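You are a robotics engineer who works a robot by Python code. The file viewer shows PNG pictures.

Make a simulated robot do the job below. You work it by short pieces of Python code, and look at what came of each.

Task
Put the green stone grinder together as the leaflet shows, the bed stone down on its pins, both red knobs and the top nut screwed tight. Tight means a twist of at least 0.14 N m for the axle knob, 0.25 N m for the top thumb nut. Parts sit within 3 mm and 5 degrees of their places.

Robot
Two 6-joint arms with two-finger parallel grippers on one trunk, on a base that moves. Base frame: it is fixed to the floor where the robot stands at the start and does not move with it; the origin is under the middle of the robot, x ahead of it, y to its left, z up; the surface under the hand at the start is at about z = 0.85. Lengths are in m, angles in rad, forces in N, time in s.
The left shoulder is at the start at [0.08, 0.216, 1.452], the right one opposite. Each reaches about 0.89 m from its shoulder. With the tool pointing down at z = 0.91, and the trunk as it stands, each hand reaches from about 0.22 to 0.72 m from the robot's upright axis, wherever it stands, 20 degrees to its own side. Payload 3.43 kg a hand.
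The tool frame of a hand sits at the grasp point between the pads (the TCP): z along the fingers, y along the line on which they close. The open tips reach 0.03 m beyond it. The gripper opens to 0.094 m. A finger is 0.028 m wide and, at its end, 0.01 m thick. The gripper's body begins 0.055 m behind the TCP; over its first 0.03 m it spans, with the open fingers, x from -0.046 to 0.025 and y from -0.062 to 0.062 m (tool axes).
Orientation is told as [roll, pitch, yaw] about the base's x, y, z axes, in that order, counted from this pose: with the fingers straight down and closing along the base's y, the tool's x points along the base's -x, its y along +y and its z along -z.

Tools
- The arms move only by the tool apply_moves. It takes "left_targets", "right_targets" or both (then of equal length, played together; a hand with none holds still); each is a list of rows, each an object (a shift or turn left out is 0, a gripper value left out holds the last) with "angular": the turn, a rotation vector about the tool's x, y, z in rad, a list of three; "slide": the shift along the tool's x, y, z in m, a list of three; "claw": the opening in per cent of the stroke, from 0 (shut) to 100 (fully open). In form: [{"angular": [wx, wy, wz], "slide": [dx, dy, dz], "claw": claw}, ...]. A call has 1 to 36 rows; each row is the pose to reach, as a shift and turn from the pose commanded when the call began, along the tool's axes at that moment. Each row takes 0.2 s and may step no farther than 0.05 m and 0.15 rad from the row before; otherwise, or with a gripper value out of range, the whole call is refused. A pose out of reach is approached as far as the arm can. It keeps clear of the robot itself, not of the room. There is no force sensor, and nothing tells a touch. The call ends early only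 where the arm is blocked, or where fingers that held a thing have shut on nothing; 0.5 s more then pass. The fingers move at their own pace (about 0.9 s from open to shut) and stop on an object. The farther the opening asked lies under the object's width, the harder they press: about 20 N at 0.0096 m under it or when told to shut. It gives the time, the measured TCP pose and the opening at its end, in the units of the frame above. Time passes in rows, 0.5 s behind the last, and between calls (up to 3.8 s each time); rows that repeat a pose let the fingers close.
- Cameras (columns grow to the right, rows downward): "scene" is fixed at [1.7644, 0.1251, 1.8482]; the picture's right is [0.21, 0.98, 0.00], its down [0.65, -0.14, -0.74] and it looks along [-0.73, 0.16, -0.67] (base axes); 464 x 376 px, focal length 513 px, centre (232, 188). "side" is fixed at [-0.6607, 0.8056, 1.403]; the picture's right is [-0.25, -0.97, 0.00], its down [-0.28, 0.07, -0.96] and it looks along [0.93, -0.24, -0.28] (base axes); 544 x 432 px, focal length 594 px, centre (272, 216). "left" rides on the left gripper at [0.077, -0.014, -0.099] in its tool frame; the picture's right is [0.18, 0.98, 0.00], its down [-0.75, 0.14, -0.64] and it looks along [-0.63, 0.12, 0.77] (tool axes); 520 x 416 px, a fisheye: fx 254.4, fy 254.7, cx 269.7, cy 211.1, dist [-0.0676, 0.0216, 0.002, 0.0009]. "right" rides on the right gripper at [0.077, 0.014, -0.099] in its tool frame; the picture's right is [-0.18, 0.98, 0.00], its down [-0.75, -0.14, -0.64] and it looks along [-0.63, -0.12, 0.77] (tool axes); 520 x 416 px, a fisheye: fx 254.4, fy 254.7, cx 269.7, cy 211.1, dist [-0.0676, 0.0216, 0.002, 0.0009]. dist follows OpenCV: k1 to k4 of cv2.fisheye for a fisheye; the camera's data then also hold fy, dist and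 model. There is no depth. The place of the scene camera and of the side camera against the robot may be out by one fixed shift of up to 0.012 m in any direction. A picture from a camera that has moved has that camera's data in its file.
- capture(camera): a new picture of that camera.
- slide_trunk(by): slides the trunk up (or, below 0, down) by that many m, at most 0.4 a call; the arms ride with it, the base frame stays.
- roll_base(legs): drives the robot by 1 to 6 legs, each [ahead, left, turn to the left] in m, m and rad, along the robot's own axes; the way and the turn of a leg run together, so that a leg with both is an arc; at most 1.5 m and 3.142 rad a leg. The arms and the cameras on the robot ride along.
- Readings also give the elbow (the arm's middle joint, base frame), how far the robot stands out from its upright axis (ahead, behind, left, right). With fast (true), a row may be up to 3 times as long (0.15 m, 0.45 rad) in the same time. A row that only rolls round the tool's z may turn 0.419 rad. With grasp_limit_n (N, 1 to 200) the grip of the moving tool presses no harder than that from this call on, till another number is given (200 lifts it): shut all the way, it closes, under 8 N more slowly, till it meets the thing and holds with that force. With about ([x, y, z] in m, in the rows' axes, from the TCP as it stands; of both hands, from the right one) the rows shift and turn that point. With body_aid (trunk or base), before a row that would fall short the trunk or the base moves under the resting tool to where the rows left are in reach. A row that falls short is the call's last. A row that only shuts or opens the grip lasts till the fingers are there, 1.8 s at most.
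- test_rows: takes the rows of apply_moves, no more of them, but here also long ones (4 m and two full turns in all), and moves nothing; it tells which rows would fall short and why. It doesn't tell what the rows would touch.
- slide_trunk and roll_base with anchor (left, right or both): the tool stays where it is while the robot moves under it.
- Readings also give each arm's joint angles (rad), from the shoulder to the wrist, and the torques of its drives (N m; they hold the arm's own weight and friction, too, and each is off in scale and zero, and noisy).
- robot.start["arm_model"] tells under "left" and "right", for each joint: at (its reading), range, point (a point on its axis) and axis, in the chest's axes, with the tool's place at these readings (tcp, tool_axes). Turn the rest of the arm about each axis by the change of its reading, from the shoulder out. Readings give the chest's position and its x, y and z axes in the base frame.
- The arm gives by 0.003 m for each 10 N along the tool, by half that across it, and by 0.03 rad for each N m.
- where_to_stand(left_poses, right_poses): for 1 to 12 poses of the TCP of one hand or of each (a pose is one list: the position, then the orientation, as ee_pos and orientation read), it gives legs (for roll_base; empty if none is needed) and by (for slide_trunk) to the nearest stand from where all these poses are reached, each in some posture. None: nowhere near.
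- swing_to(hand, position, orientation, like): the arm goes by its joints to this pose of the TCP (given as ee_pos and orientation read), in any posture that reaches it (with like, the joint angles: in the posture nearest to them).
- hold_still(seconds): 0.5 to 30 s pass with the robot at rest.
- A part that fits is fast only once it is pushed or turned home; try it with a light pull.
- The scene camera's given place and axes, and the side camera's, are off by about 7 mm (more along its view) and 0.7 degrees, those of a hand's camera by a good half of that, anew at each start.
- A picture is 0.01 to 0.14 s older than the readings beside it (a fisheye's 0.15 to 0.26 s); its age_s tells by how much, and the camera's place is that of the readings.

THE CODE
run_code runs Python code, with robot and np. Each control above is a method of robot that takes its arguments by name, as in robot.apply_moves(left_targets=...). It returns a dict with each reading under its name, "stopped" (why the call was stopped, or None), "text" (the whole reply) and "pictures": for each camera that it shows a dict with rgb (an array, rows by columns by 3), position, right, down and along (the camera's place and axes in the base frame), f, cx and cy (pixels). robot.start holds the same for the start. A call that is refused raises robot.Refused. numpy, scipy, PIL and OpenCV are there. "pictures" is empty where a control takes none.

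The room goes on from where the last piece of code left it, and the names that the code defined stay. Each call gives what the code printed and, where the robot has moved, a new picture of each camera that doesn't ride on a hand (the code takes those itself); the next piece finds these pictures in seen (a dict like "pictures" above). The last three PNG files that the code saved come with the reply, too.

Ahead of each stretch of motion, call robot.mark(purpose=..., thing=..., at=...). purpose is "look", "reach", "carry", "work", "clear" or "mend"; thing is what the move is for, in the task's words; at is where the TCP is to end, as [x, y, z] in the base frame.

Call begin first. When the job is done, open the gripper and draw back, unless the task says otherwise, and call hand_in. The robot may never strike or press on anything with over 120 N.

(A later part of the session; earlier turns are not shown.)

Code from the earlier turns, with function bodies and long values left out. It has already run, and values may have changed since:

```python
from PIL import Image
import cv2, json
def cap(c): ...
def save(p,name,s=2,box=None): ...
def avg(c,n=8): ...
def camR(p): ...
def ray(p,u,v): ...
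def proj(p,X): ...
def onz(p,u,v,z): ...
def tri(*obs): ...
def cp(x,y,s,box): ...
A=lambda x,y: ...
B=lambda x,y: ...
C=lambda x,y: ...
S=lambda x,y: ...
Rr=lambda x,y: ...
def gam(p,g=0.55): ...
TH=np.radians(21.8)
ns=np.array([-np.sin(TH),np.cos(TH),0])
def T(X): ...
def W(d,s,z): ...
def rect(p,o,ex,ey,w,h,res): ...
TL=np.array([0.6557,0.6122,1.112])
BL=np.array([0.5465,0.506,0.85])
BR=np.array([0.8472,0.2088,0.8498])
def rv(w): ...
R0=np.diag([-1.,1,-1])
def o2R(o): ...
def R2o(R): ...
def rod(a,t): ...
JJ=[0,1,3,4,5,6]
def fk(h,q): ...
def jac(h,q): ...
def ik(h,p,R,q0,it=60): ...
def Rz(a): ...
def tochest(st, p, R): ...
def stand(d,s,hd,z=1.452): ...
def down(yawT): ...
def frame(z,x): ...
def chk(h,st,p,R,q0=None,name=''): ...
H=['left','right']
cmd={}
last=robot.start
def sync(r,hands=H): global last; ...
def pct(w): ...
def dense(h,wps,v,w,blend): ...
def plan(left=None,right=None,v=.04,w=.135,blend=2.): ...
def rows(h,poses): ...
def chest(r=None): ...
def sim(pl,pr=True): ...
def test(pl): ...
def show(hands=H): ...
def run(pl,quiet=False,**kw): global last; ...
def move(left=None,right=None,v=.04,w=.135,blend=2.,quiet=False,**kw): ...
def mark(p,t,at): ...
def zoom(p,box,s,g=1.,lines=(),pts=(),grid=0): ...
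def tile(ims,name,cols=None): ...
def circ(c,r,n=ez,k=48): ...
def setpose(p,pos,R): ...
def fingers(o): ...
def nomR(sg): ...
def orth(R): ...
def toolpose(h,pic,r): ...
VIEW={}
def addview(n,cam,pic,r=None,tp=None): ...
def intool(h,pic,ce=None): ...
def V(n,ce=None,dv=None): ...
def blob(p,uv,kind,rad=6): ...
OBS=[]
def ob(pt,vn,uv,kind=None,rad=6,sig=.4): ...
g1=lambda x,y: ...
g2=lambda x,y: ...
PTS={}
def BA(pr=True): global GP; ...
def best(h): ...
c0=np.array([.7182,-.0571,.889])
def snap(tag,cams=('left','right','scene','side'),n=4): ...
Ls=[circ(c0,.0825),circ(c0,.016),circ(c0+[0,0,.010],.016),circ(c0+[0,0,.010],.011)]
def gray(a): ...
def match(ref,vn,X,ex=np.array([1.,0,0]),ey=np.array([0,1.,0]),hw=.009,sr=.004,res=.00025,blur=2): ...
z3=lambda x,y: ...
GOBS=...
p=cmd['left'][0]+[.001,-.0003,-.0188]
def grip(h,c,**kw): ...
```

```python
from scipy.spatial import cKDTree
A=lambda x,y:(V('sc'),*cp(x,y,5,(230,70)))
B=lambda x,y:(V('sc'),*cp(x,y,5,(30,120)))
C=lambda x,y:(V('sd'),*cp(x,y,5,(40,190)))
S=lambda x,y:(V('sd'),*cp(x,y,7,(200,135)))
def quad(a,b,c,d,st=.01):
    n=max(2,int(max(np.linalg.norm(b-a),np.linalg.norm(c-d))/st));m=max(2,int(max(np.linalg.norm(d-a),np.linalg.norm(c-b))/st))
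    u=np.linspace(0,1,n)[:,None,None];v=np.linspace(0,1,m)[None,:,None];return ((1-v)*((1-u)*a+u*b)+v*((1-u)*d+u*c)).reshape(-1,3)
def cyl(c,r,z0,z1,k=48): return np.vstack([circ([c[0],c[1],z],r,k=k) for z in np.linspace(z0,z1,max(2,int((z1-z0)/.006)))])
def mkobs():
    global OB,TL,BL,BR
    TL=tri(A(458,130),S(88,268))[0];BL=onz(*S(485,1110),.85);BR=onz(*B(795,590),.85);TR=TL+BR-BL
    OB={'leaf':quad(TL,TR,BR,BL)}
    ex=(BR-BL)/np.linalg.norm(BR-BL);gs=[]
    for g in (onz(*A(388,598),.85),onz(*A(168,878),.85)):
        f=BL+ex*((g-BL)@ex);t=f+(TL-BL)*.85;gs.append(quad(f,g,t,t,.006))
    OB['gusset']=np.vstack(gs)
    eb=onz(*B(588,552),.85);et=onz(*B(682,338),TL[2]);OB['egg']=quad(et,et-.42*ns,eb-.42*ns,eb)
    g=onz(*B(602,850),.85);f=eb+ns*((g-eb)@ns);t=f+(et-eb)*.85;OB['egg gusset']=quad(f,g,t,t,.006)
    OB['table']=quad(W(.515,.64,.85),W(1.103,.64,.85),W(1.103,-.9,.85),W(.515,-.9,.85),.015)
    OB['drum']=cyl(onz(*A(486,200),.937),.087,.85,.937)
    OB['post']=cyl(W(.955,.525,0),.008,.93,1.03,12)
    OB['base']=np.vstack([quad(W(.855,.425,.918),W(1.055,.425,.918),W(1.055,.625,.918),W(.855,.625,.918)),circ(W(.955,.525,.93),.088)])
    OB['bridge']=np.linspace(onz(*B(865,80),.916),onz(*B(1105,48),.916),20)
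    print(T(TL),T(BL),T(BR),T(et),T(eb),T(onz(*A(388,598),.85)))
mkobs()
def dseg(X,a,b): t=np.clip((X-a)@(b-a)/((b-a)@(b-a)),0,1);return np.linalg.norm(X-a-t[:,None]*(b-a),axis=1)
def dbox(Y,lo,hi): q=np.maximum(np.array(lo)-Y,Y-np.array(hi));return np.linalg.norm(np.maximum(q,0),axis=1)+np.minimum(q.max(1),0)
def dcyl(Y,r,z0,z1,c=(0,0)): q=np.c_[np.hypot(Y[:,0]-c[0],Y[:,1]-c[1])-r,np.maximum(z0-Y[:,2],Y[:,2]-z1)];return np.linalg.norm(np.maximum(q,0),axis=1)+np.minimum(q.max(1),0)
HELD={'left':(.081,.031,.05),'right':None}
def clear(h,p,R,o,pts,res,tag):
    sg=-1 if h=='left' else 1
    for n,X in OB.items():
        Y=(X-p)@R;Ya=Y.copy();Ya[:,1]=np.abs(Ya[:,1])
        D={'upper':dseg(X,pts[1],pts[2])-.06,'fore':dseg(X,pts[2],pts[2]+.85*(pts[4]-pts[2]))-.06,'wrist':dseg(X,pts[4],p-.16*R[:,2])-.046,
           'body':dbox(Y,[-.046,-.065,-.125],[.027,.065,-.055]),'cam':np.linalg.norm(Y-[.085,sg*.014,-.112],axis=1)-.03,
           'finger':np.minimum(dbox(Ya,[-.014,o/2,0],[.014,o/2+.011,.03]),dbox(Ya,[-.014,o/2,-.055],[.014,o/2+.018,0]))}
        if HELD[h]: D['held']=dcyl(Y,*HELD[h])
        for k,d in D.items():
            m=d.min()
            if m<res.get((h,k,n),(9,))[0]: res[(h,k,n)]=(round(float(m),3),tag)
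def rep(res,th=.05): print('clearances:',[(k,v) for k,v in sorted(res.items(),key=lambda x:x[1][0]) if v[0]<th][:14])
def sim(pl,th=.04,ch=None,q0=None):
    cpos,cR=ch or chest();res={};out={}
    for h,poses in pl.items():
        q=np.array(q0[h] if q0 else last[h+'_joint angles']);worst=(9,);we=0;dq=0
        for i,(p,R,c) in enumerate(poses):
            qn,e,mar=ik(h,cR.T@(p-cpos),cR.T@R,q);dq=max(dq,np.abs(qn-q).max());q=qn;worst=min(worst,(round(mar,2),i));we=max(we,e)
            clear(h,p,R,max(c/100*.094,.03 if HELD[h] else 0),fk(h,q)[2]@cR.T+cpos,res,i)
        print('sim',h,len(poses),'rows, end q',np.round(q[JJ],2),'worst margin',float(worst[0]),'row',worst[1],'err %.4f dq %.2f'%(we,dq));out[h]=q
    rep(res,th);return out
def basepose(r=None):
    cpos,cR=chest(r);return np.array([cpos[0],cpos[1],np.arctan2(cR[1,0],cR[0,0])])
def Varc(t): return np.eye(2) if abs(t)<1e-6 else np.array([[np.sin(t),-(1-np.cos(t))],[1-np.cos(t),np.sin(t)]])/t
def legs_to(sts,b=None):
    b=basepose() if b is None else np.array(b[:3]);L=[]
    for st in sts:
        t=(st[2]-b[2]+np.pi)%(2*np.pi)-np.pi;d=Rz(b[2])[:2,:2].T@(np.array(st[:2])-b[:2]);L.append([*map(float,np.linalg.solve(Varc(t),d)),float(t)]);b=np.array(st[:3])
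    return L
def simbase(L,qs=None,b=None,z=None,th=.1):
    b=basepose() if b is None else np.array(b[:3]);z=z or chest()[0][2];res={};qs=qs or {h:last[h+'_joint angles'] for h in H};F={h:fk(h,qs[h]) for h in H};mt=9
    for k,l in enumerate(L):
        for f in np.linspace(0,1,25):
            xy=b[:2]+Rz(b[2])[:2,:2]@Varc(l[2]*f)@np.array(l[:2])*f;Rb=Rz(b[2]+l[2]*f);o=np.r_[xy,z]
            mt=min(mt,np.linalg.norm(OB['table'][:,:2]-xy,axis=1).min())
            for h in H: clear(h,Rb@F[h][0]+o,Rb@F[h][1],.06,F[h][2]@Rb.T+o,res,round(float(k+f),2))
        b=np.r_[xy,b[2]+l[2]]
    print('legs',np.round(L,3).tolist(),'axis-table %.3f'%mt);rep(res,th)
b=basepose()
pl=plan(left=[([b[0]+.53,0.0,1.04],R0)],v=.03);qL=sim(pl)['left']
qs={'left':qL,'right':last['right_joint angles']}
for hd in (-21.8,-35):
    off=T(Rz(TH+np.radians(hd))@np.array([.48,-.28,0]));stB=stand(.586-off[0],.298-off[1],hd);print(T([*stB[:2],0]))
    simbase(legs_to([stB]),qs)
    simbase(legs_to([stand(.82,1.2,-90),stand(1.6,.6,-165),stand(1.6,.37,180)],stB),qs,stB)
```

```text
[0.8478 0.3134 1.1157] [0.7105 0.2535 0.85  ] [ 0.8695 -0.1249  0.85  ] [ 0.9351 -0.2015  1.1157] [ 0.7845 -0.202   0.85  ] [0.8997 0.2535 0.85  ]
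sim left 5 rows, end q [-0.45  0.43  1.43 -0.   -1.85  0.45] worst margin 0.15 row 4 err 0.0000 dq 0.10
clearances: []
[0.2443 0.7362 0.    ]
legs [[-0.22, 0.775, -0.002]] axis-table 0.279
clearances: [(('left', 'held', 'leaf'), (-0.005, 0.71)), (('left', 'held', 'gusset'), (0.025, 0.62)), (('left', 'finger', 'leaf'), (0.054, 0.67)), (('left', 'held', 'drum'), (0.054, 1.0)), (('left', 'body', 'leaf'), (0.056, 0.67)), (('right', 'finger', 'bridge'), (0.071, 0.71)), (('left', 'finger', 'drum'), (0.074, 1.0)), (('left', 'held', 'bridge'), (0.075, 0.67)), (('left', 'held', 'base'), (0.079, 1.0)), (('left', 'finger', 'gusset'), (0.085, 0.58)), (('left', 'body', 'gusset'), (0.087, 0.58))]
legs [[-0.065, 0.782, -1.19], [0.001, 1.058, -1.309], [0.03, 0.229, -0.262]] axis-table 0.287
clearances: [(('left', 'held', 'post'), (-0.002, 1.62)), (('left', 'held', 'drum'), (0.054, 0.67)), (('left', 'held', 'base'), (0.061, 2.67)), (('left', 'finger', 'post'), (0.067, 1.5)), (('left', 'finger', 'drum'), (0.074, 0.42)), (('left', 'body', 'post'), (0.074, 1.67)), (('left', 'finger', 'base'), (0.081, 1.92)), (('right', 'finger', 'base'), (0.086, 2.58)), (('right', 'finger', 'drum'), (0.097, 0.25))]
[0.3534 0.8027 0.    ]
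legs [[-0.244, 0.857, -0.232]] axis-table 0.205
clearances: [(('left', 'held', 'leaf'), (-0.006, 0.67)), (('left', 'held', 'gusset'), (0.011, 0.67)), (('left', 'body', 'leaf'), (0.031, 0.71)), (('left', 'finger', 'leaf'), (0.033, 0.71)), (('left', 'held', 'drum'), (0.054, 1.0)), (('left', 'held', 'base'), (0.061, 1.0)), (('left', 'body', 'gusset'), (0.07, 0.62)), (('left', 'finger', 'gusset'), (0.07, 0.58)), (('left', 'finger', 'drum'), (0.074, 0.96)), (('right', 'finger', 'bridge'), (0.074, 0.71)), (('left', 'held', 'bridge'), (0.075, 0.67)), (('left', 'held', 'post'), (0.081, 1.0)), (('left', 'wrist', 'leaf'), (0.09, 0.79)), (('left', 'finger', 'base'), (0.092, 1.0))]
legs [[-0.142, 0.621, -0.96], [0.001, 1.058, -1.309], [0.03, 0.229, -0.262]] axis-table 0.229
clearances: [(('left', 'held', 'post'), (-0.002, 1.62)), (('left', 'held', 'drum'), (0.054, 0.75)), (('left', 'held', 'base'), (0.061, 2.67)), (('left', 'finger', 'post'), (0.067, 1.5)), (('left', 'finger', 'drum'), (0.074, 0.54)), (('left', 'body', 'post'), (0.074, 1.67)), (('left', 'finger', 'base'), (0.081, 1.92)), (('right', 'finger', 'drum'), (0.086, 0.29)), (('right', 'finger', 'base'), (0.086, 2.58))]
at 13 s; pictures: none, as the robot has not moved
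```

```python
b=basepose()
pl=plan(left=[([b[0]+.50,-0.02,1.02],R0),([b[0]+.40,0.04,1.025],R0)],v=.03);qL=sim(pl)['left'];print(robot.test_rows(left_targets=rows('left',pl['left']))['text'])
qs={'left':qL,'right':last['right_joint angles']}
stB=stand(.14,.68,-21.8);simbase(legs_to([stB]),qs)
simbase(legs_to([stand(.82,1.19,-90),stand(1.48,.72,-155),stand(1.46,.38,175)],stB),qs,stB)
print(T(onz(V('sc'),362,105,0)),T(onz(V('sc'),178,137,0)),T(onz(V('sc'),0,210,0)))
```

```text
sim left 8 rows, end q [-0.5   0.06  1.9  -0.   -1.95  0.5 ] worst margin 0.06 row 6 err 0.0000 dq 0.15
clearances: []
every row is in reach
legs [[-0.296, 0.684, -0.002]] axis-table 0.353
clearances: [(('left', 'held', 'drum'), (0.043, 0.88)), (('left', 'held', 'bridge'), (0.059, 0.29)), (('left', 'finger', 'bridge'), (0.082, 0.33)), (('left', 'finger', 'drum'), (0.091, 0.83))]
legs [[-0.044, 0.901, -1.19], [0.044, 0.854, -1.134], [0.08, 0.335, -0.524]] axis-table 0.357
clearances: [(('left', 'held', 'base'), (0.046, 2.75)), (('left', 'held', 'drum'), (0.056, 0.0)), (('right', 'finger', 'base'), (0.076, 3.0)), (('left', 'held', 'post'), (0.077, 1.75)), (('left', 'finger', 'base'), (0.077, 2.92))]
[-0.1963  1.7544  0.    ] [-0.5663  0.5889  0.    ] [-0.5336 -0.4754 -0.    ]
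at 13 s; pictures: scene, side
```

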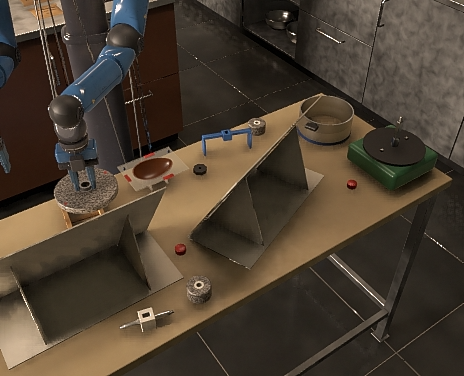

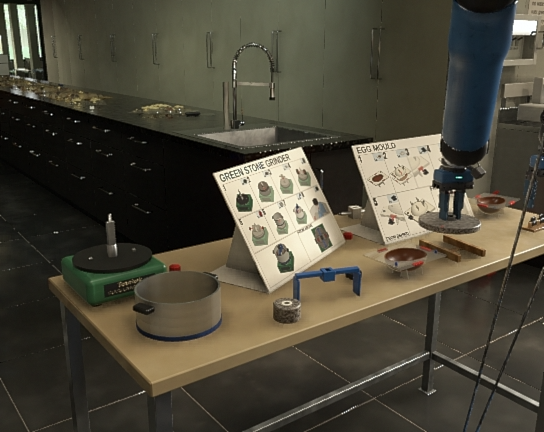

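```python
run(pl)
snap('6',('left',))
mark('reach','roller stone (front one)',W(.586,.298,.89))
r=robot.roll_base(legs=legs_to([stB]));sync(r);print(r['stopped'],basepose(),stB,r['robot x, y, heading'],r['left_opening'])
snap('7')
zoom(V('L7'),(0,0,520,416),2,.7).save('a.png')
c1=PTS['roller1']
zoom(V('R7'),(0,0,520,416),2,.7,[circ(c1,.028)],[PTS['bridge'],PTS['nut'],PTS['bpin2'],PTS['bpin1']]).save('b.png')
tile([zoom(V(n),(190,80,390,250),2.5,.7) for n in ('L5','L6','L7')],'c.png')
```

```text
left T [ 0.5506 -0.1746  1.0257] meas-cmd mm [2.5 1.6 0.7] rot mrad [3.7 3.9 1. ] open 0.0301 q [-0.496  0.063  1.89   0.    -1.957  0.496] tau [ 0.2  13.06  8.4   0.05  0.06 -0.01]
None [-0.1194  0.6818  0.0032] (np.float64(-0.1225421124108318), np.float64(0.6833618592560541), np.float64(0.0), 1.452) [-0.122, 0.6804, 0.005] 0.0301
at 20 s; pictures: scene, side, a.png, b.png, c.png
```

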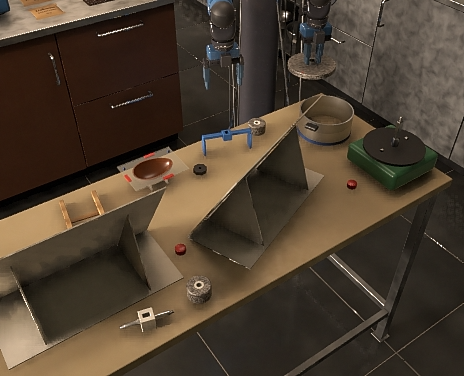

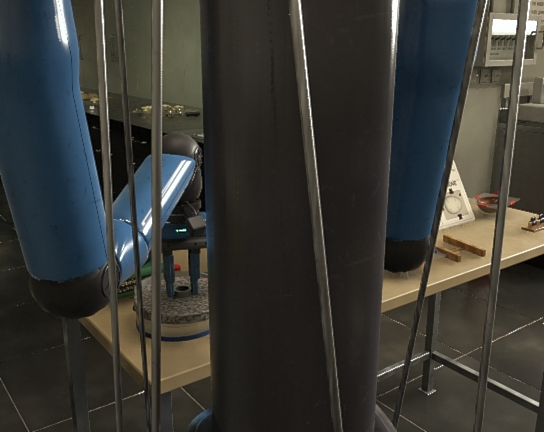

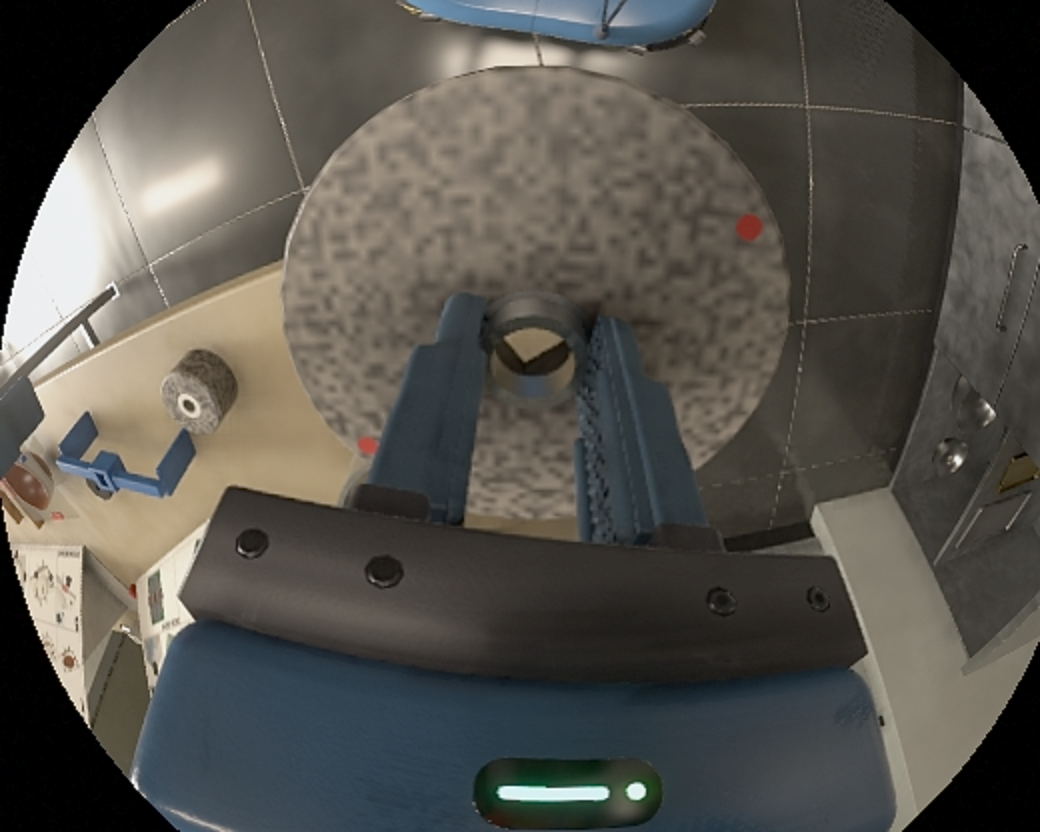

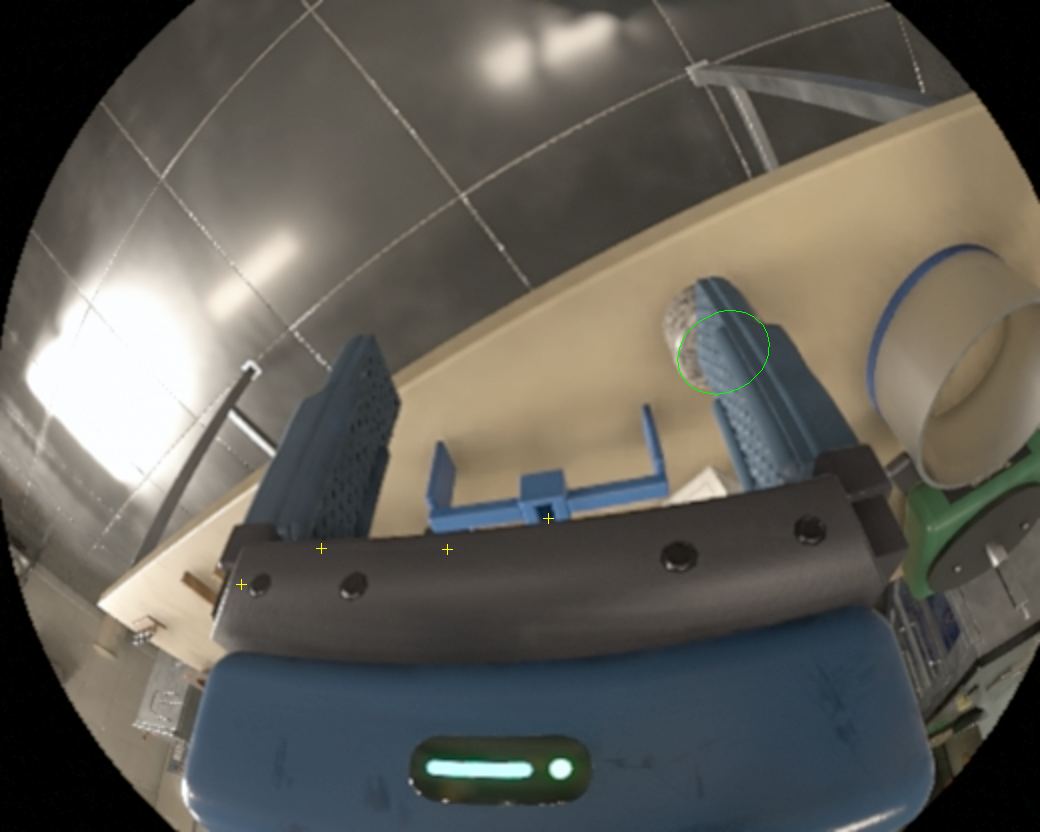

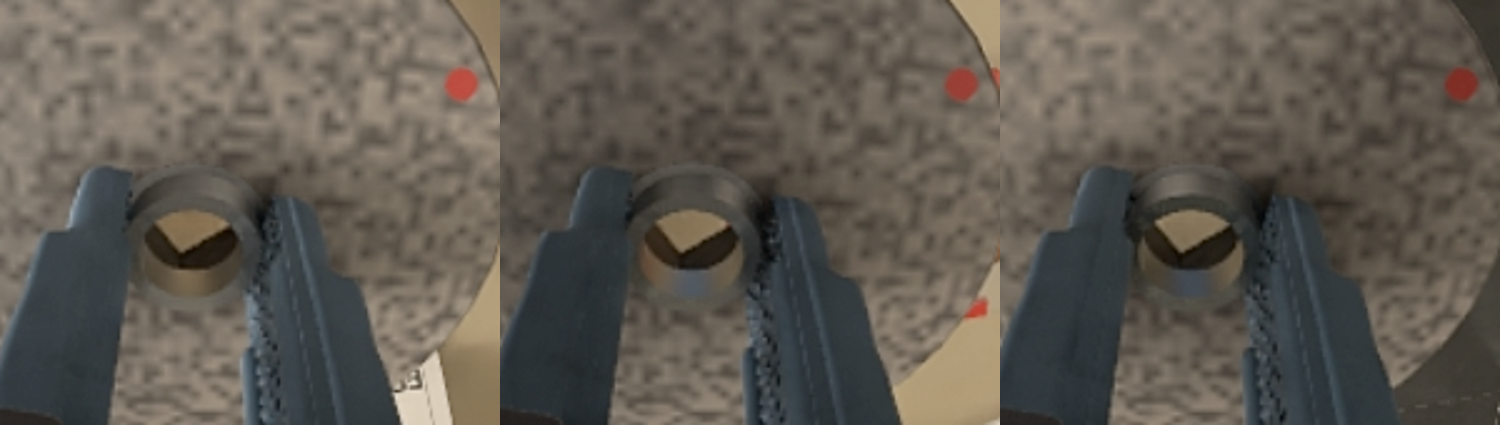

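```python
ob('roller1','L7',(94.7,202.5),'dark',2,.5)
ob('pin1','R7',(512.3,262.5),'bright',4,.6);ob('pin2','R7',(478.5,284.3),'bright',4,.6)
BA(False);print({n:T(PTS[n]) for n in ['roller1','pin1','pin2','posttop']},VIEW['L7']['d'],VIEW['R7']['d'])
for h in H: cmd[h]=best(h)
c1=PTS['roller1'].copy();Rg=Rz(-.2)@R0
pl=plan(right=[(c1+[-.015,-.015,.10],Rg,pct(.08)),(c1+[0,0,.05],Rg,pct(.075))],v=.035);sim(pl);run(pl)
snap('8',('right','left'))
Ls=[circ(c1,.028),circ([c1[0],c1[1],.85],.028),circ(c1,.005)]
zoom(V('R8'),(0,0,520,416),2.4,.7,Ls).save('a.png');zoom(V('R8'),(180,100,380,260),6,.7,Ls).save('b.png');zoom(V('L7'),(20,160,140,260),8,.7,Ls).save('c.png')
```

```text
{'roller1': array([0.5838, 0.2992, 0.8858]), 'pin1': array([0.952 , 0.5797, 0.9371]), 'pin2': array([0.9523, 0.475 , 0.9351]), 'posttop': array([0.9535, 0.5246, 1.0299])} [ 0.0001  0.0001 -0.      0.     -0.      0.0001] [ 0.0001 -0.     -0.0001 -0.0001 -0.     -0.0001]
sim right 7 rows, end q [-0.06  0.33  1.25 -0.   -1.58  0.26] worst margin 0.11 row 0 err 0.0000 dq 0.12
clearances: []
right T [0.5845 0.3007 0.9365] meas-cmd mm [0.6 1.4 0.7] rot mrad [-1.9 -1.1 -2. ] open 0.0752 q [-0.058  0.33   1.255 -0.003 -1.581  0.264] tau [-0.67 14.47  5.63 -0.07  0.14  0.27]
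at 22 s; pictures: scene, side, a.png, b.png, c.png
```

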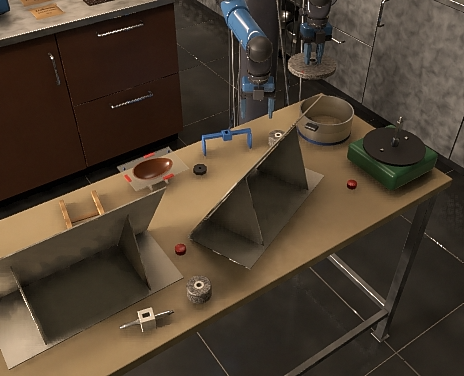

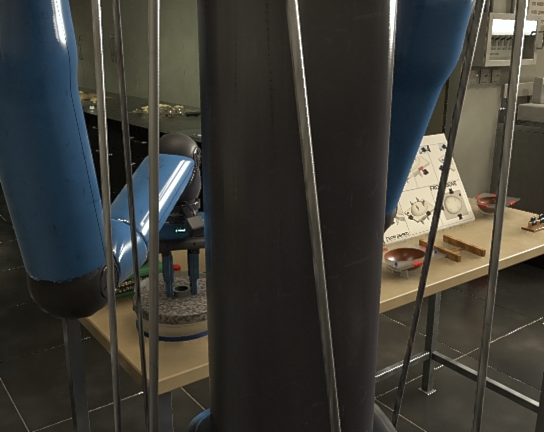

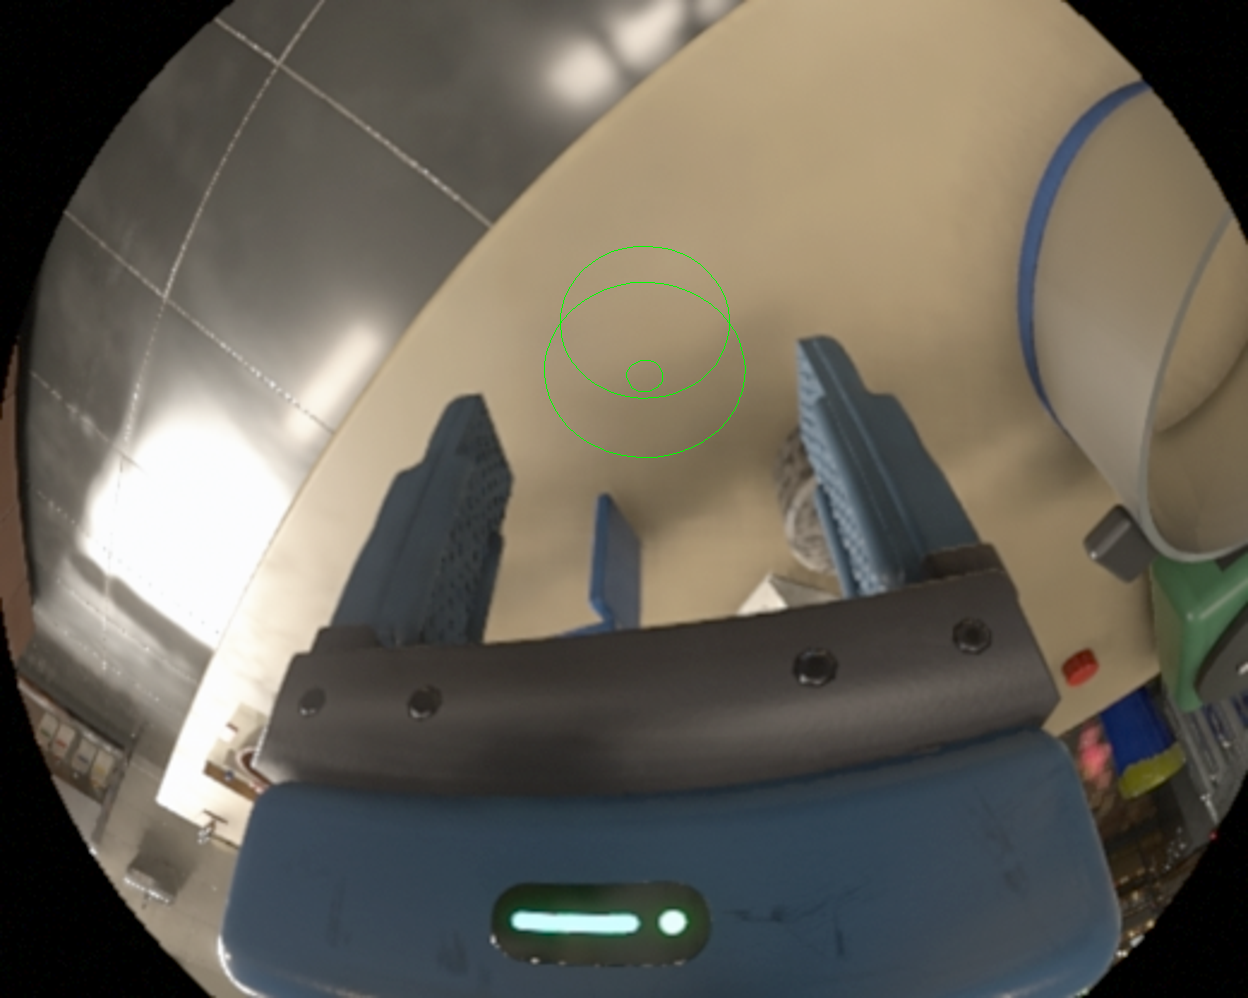

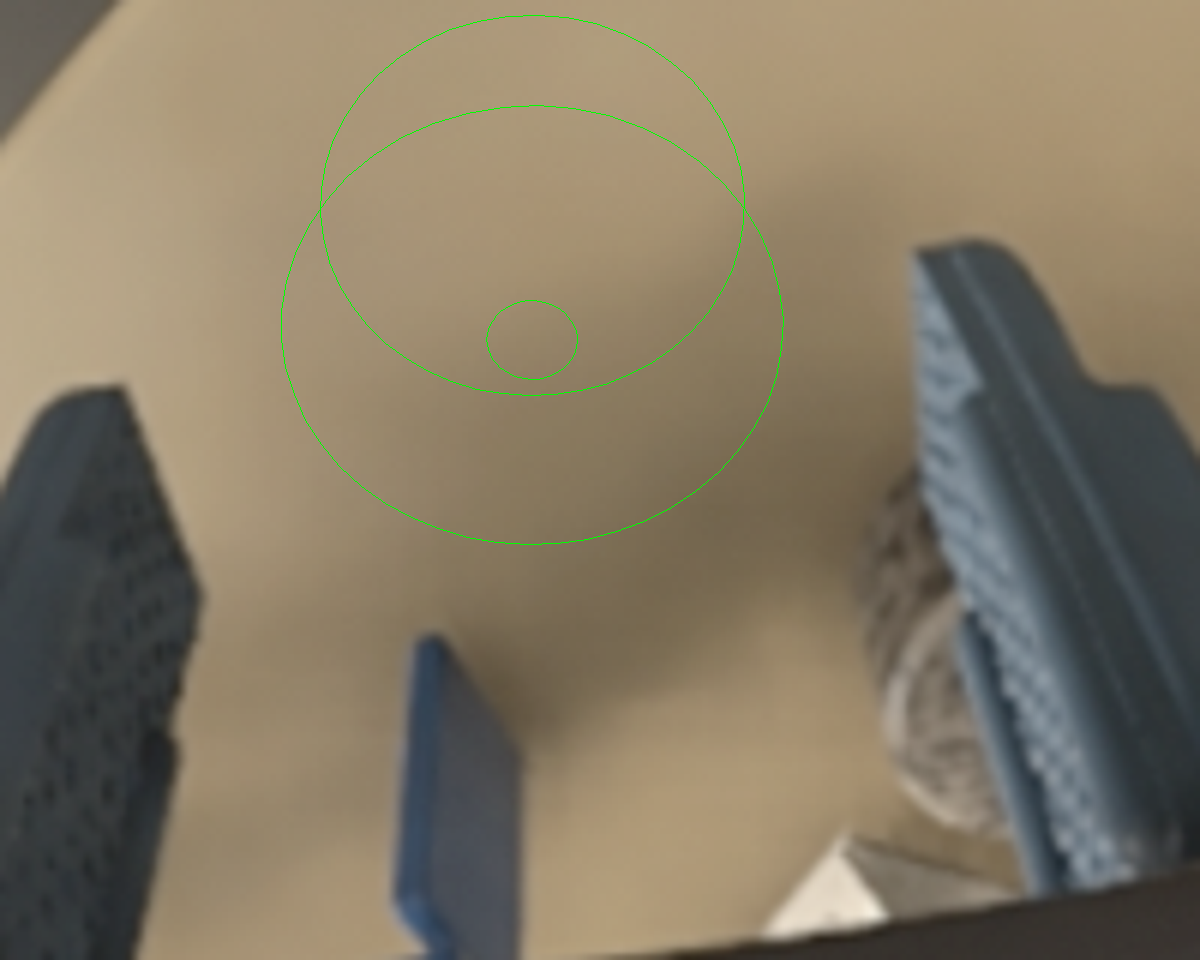

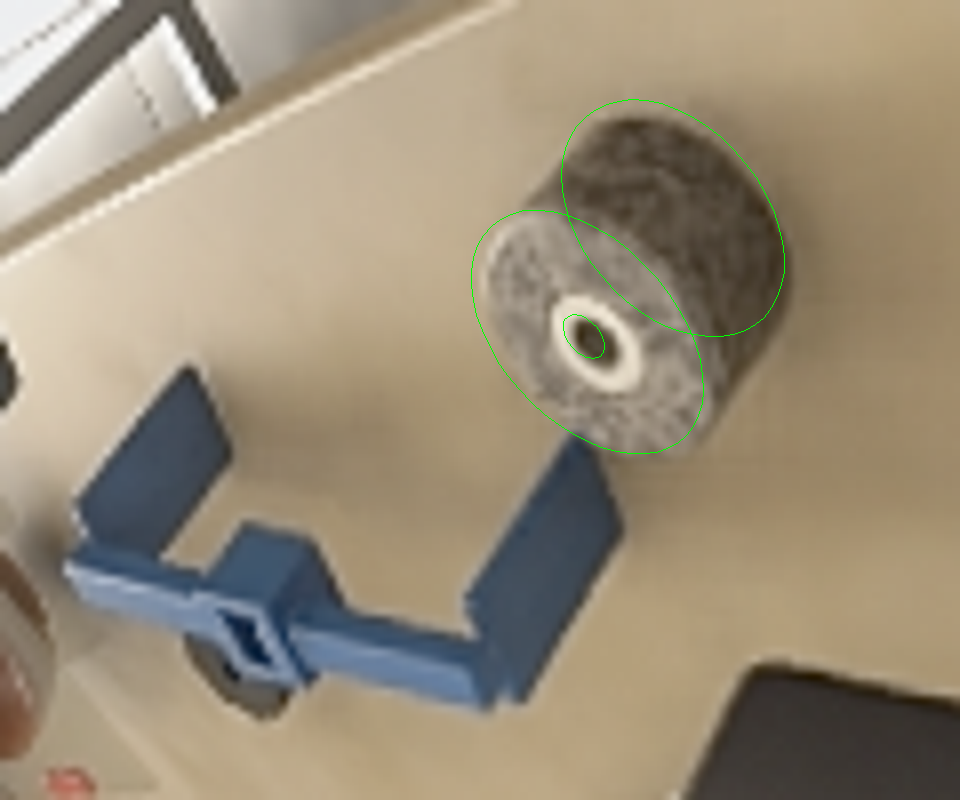

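```python
snap('8b')
tile([zoom(V('sc7'),(180,80,360,200),4),zoom(V('sc8b'),(180,80,360,200),4)],'a.png')
zoom(V('L8b'),(0,140,200,320),5,.7).save('b.png')
d=np.abs(V('sc7')['rgb'].astype(int)-V('sc8b')['rgb']).max(2);Image.fromarray(np.clip(d*4,0,255).astype(np.uint8)).resize((928,752)).save('c.png')
print([np.round(T(x[0]),3) for x in pl['right']]);print(last['text'])
```

```text
[array([0.481, 0.248, 1.013]), array([0.501, 0.258, 1.007]), array([0.529, 0.273, 0.997]), array([0.554, 0.286, 0.985]), array([0.573, 0.294, 0.963]), array([0.581, 0.298, 0.943]), array([0.584, 0.299, 0.936])]
clock: 22.2
left_ee_pos: [0.2824, 0.7256, 1.0244]
left_orientation: [0.002, 0.005, 0.003]
left_opening: 0.0301
left_joint angles: [-0.496, 0.063, 0.0, 1.89, 0.0, -1.957, 0.496]
left_joint torques: [-0.01, 12.36, 0.02, 8.63, 0.05, 0.0, 0.0]
left_elbow: [0.0106, 0.8718, 1.1468]
right_ee_pos: [0.431, 0.4962, 0.9365]
right_orientation: [-0.001, -0.002, -0.202]
right_opening: 0.0752
right_joint angles: [-0.058, 0.33, 0.0, 1.255, -0.003, -1.581, 0.264]
right_joint torques: [-0.67, 14.47, 0.14, 5.63, -0.07, 0.14, 0.27]
right_elbow: [0.1109, 0.476, 1.176]
right joints allow a turn about the tool's z of: [2.618, -3.142]
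trunk travel left (down, up): [-0.837, 0.003]
robot x, y, heading: [-0.122, 0.6806, 0.005]
stands out: [0.599, 0.355, 0.344, 0.342]
chest position: [-0.1197, 0.6823, 1.505]
chest axes: [[1.0, 0.0034, -0.001], [-0.0034, 1.0, -0.0001], [0.001, 0.0001, 1.0]]
at 22 s; pictures: a.png, b.png, c.png
```

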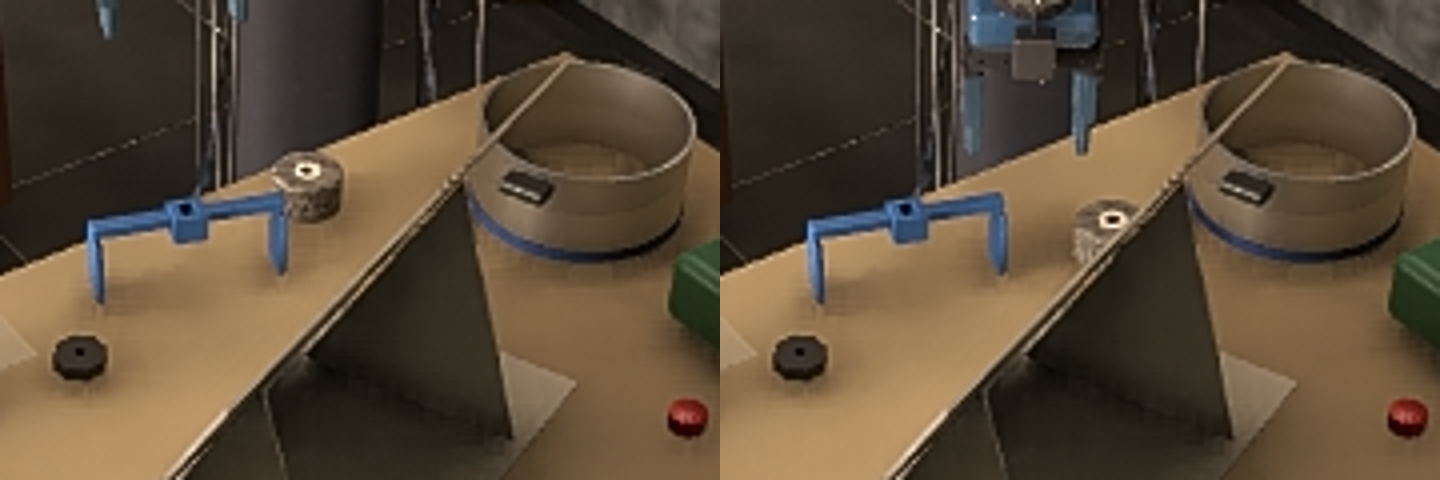

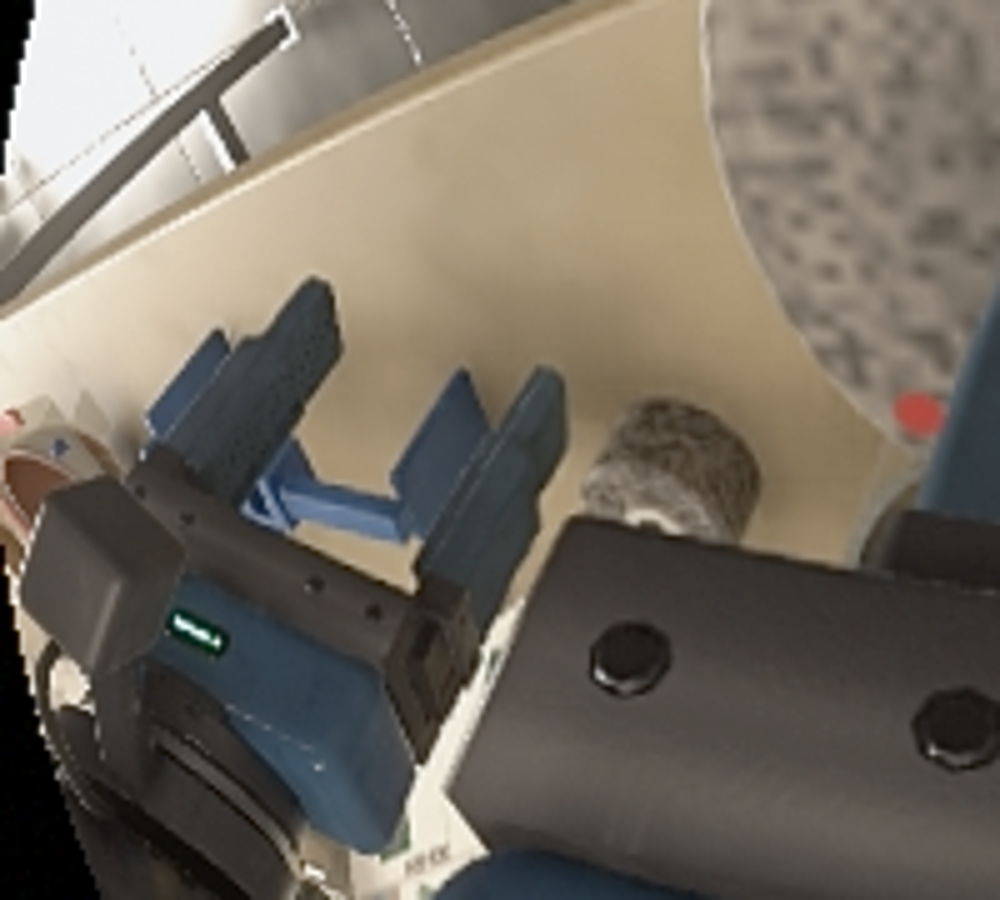

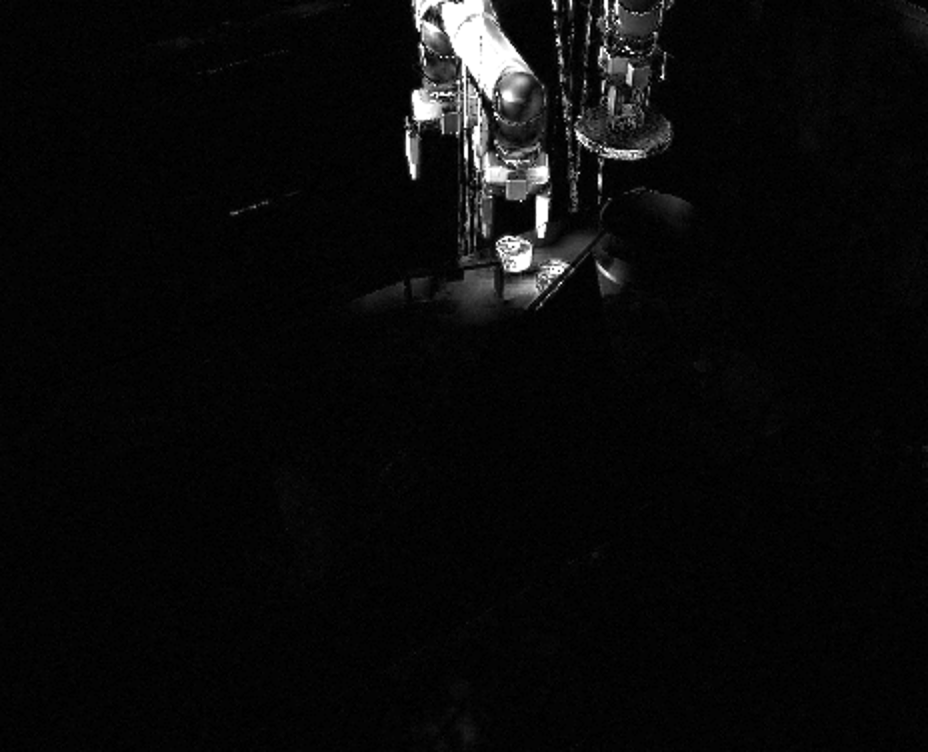

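```python
uv=blob(V('sc8b'),(278.2,134.8),'bright',5);uv0=blob(V('sc7'),(256.7,122.7),'bright',5)
c1n=onz(V('sc'),*uv,.885);print(T(c1n),T(onz(V('sc'),*uv0,.885)),T(onz(V('L7'),94,202.6,.885)))
c1n+=onz(V('L7'),94,202.6,.885)-onz(V('sc'),*uv0,.885)
OB['stone']=circ(cmd['left'][0]-[0,0,.04],.082)
Rg=Rz(-.05)@R0
sim(plan(right=[(c1n+[0,0,.045],Rg,pct(.075)),(c1n+[0,0,.004],)],v=.03),.06)
pl=plan(right=[(c1n+[0,0,.046],Rg,pct(.075))],v=.03)
mark('reach','roller stone (front one)',c1n+[0,0,.004])
run(pl)
snap('9',('right',))
Ls=[circ(c1n,.028),circ([c1n[0],c1n[1],.85],.028),circ(c1n,.005)]
zoom(V('R9'),(0,0,520,416),2.4,.7,Ls).save('a.png');zoom(V('R9'),(180,80,380,240),6,.7,Ls).save('b.png')
```

```text
[0.6773 0.3164 0.885 ] [0.5853 0.2998 0.885 ] [0.5855 0.2998 0.885 ]
sim right 7 rows, end q [-0.14  0.71  0.48  0.   -1.19  0.19] worst margin 0.44 row 0 err 0.0064 dq 0.26
clearances: [(('right', 'finger', 'table'), (0.009, 6)), (('right', 'body', 'drum'), (0.014, 6)), (('right', 'finger', 'drum'), (0.023, 5)), (('right', 'finger', 'bridge'), (0.027, 3)), (('right', 'body', 'bridge'), (0.036, 6)), (('right', 'body', 'leaf'), (0.043, 6)), (('right', 'finger', 'leaf'), (0.043, 6))]
right T [0.6786 0.3191 0.9317] meas-cmd mm [1.1 2.7 0.7] rot mrad [ 1.7  3.6 -3. ] open 0.0752 q [-0.141  0.688  0.642  0.    -1.333  0.199] tau [-0.94 18.83  5.08  0.01  0.18  0.3 ]
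at 24 s; pictures: scene, side, a.png, b.png
```

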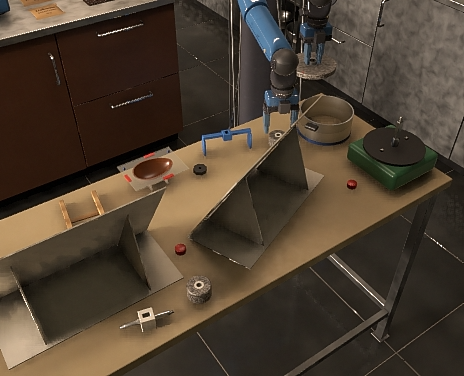

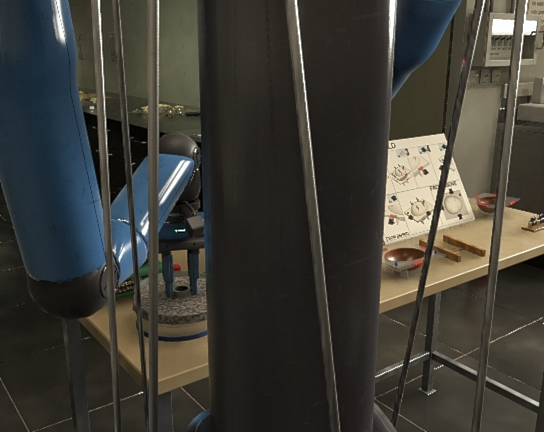

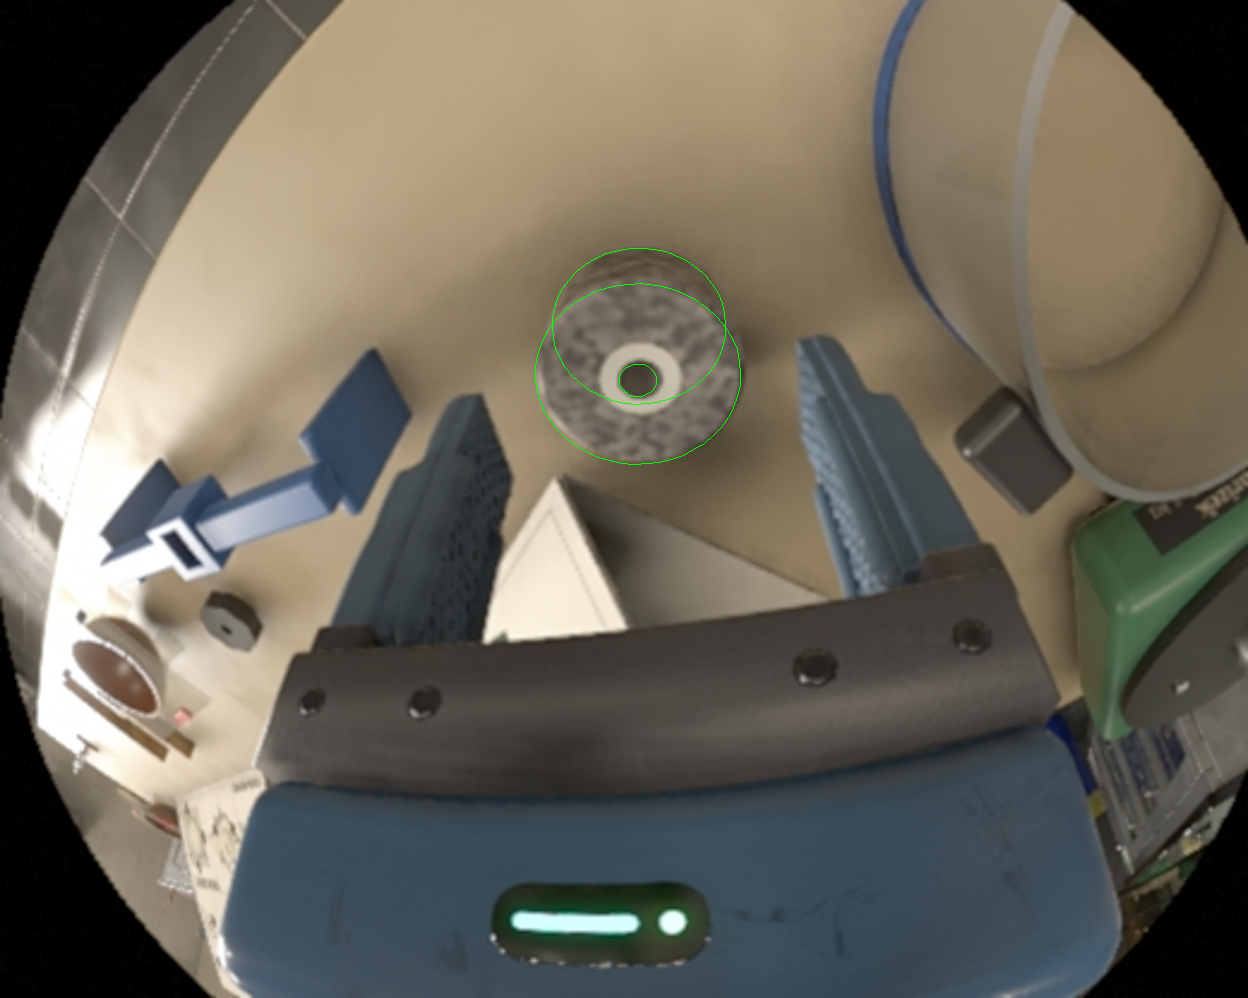

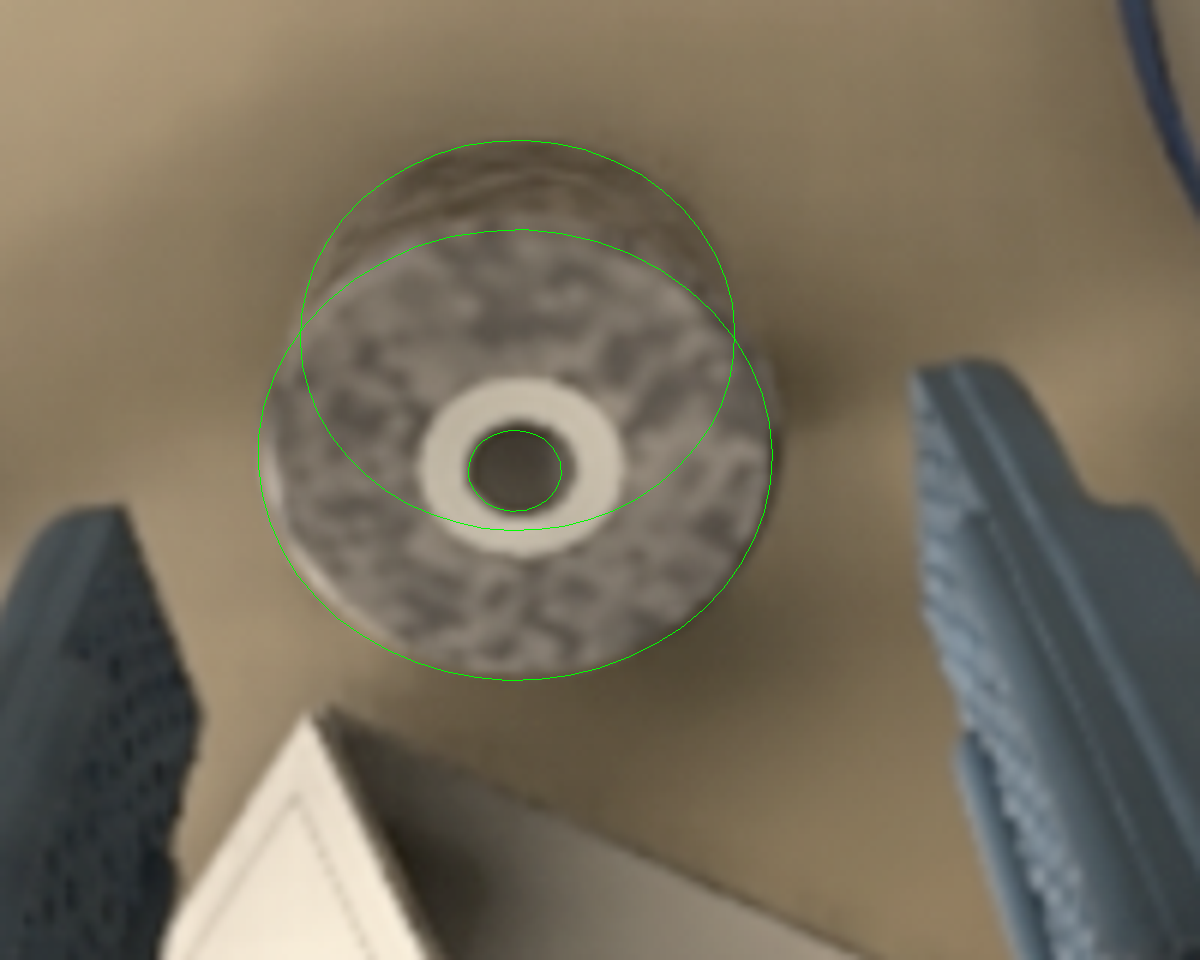

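```python
for uv in [(955,440),(1030,515),(1005,388),(1073,475)]: print('handle',onz(V('R9'),uv[0]/2.4,uv[1]/2.4,.922))
cr=onz(V('R9'),180+521/6,80+467/6,.885);tp,tR=best('right');print(cr,tp,cmd['right'][0],R2o(tR))
pg=cmd['right'][0]+np.r_[(cr-tp)[:2],-.041]
pl=plan(right=[(pg,)],v=.025);sim(pl);print(robot.test_rows(right_targets=rows('right',pl['right']))['text'])
```

```text
handle [0.5226 0.6205 0.922 ]
handle [0.5541 0.649  0.922 ]
handle [0.5101 0.6337 0.922 ]
handle [0.5423 0.6623 0.922 ]
[0.5113 0.5462 0.885 ] [0.5118 0.5478 0.9319] [0.5116 0.5454 0.931 ] [ 0.0001  0.0034 -0.0537]
sim right 4 rows, end q [-0.14  0.91  0.06  0.   -0.97  0.19] worst margin 0.03 row 3 err 0.0066 dq 0.41
clearances: [(('right', 'finger', 'table'), (0.01, 3)), (('right', 'body', 'drum'), (0.016, 3)), (('right', 'finger', 'drum'), (0.024, 0)), (('right', 'finger', 'bridge'), (0.031, 2)), (('right', 'body', 'bridge'), (0.036, 3))]
right hand would fall short: row 3, 4 (row 3: the arm is stretched; short by 0.006 m and 0.0 rad; the last pose is in reach with the trunk moved by -0.15 m; with body_aid the robot looks for a place from which the rows are in reach)
at 24 s; pictures: scene, side
```

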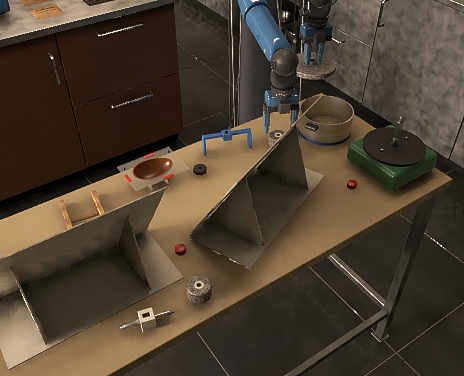

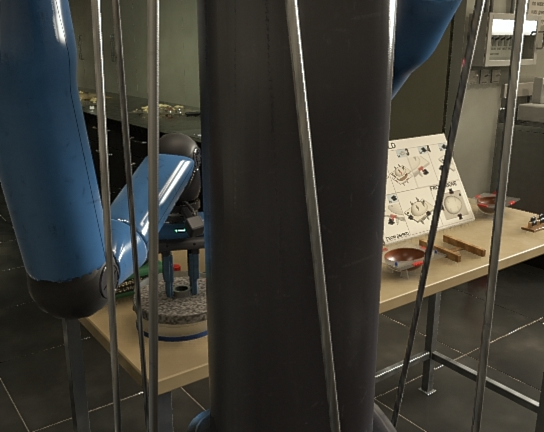

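```python
def trunk(by):
    global last
    z0=chest()[0][2];r=robot.slide_trunk(by=by);last=r
    for h in H: cmd[h]=(cmd[h][0]+[0,0,by],cmd[h][1])
    print('trunk',r['stopped'],z0,chest()[0][2],r['trunk travel left (down, up)']);show()
trunk(-.041)
snap('10',('right',))
pt=intool('right',VIEW['R10']['pic']);zt=best('right')[0][2]-.885
uv=blob(pt,proj(pt,[0,0,zt])[0],'dark',15);e=onz(pt,*uv,zt);print('roller in tool',e)
if np.abs(e[:2]).max()<.004:
    p,R=cmd['right'];run({'right':[(p+R@[e[0],e[1],0],R,pct(.068)),(p+R@[e[0],e[1],0],R,0.)]})
    snap('11',('right',))
    mark('carry','roller stone and bed stone',W(.955,.525,.98))
    trunk(.041);HELD['right']=(.028,.005,.04)
    snap('12',('right',))
    tile([zoom(intool('right',VIEW[n]['pic']),(190,110,350,250),3,.7,[circ([0,0,zt],.028),circ([0,0,zt],.011),circ([0,0,zt+.035],.028)]) for n in ('R10','R11','R12')],'a.png')
```

```text
trunk None 1.505 1.4645 [-0.796, 0.044]
left T [0.5305 0.5683 0.9837] meas-cmd mm [-1.4  0.7 -0.7] rot mrad [-1.3  1.5  0.3] open 0.0301 q [-0.497  0.061  1.894  0.    -1.96   0.497] tau [-0.01 12.07  8.44  0.06  0.12 -0.01]
right T [0.6804 0.3199 0.8925] meas-cmd mm [2.8 3.5 2.5] rot mrad [ 0.8  1.8 -4. ] open 0.0752 q [-0.141  0.684  0.653  0.002 -1.339  0.199] tau [-0.75 19.98  4.27 -0.05  0.26  0.24]
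roller in tool [ 0.0015 -0.0031  0.0076]
right T [0.6763 0.3167 0.8918] meas-cmd mm [1.4 2.5 1.8] rot mrad [-0.9  0.4 -4. ] open 0.0575 q [-0.138  0.668  0.684 -0.002 -1.351  0.195] tau [-1.07 20.18  5.46  0.    0.31  0.29]
trunk None 1.4639 1.5066 [-0.837, 0.003]
left T [0.5309 0.5676 1.0241] meas-cmd mm [-1.1 -0.  -1.3] rot mrad [-0.2  4.3  2.3] open 0.0301 q [-0.497  0.061  1.888  0.    -1.955  0.497] tau [ 0.08 12.72  8.83  0.06 -0.11 -0.02]
right T [0.6773 0.3163 0.9325] meas-cmd mm [2.4 2.  1.5] rot mrad [-0.9  0.4 -4. ] open 0.0575 q [-0.138  0.67   0.677 -0.002 -1.344  0.195] tau [-0.86 20.18  5.78 -0.03  0.1   0.29]
at 28 s; pictures: scene, side, a.png
```

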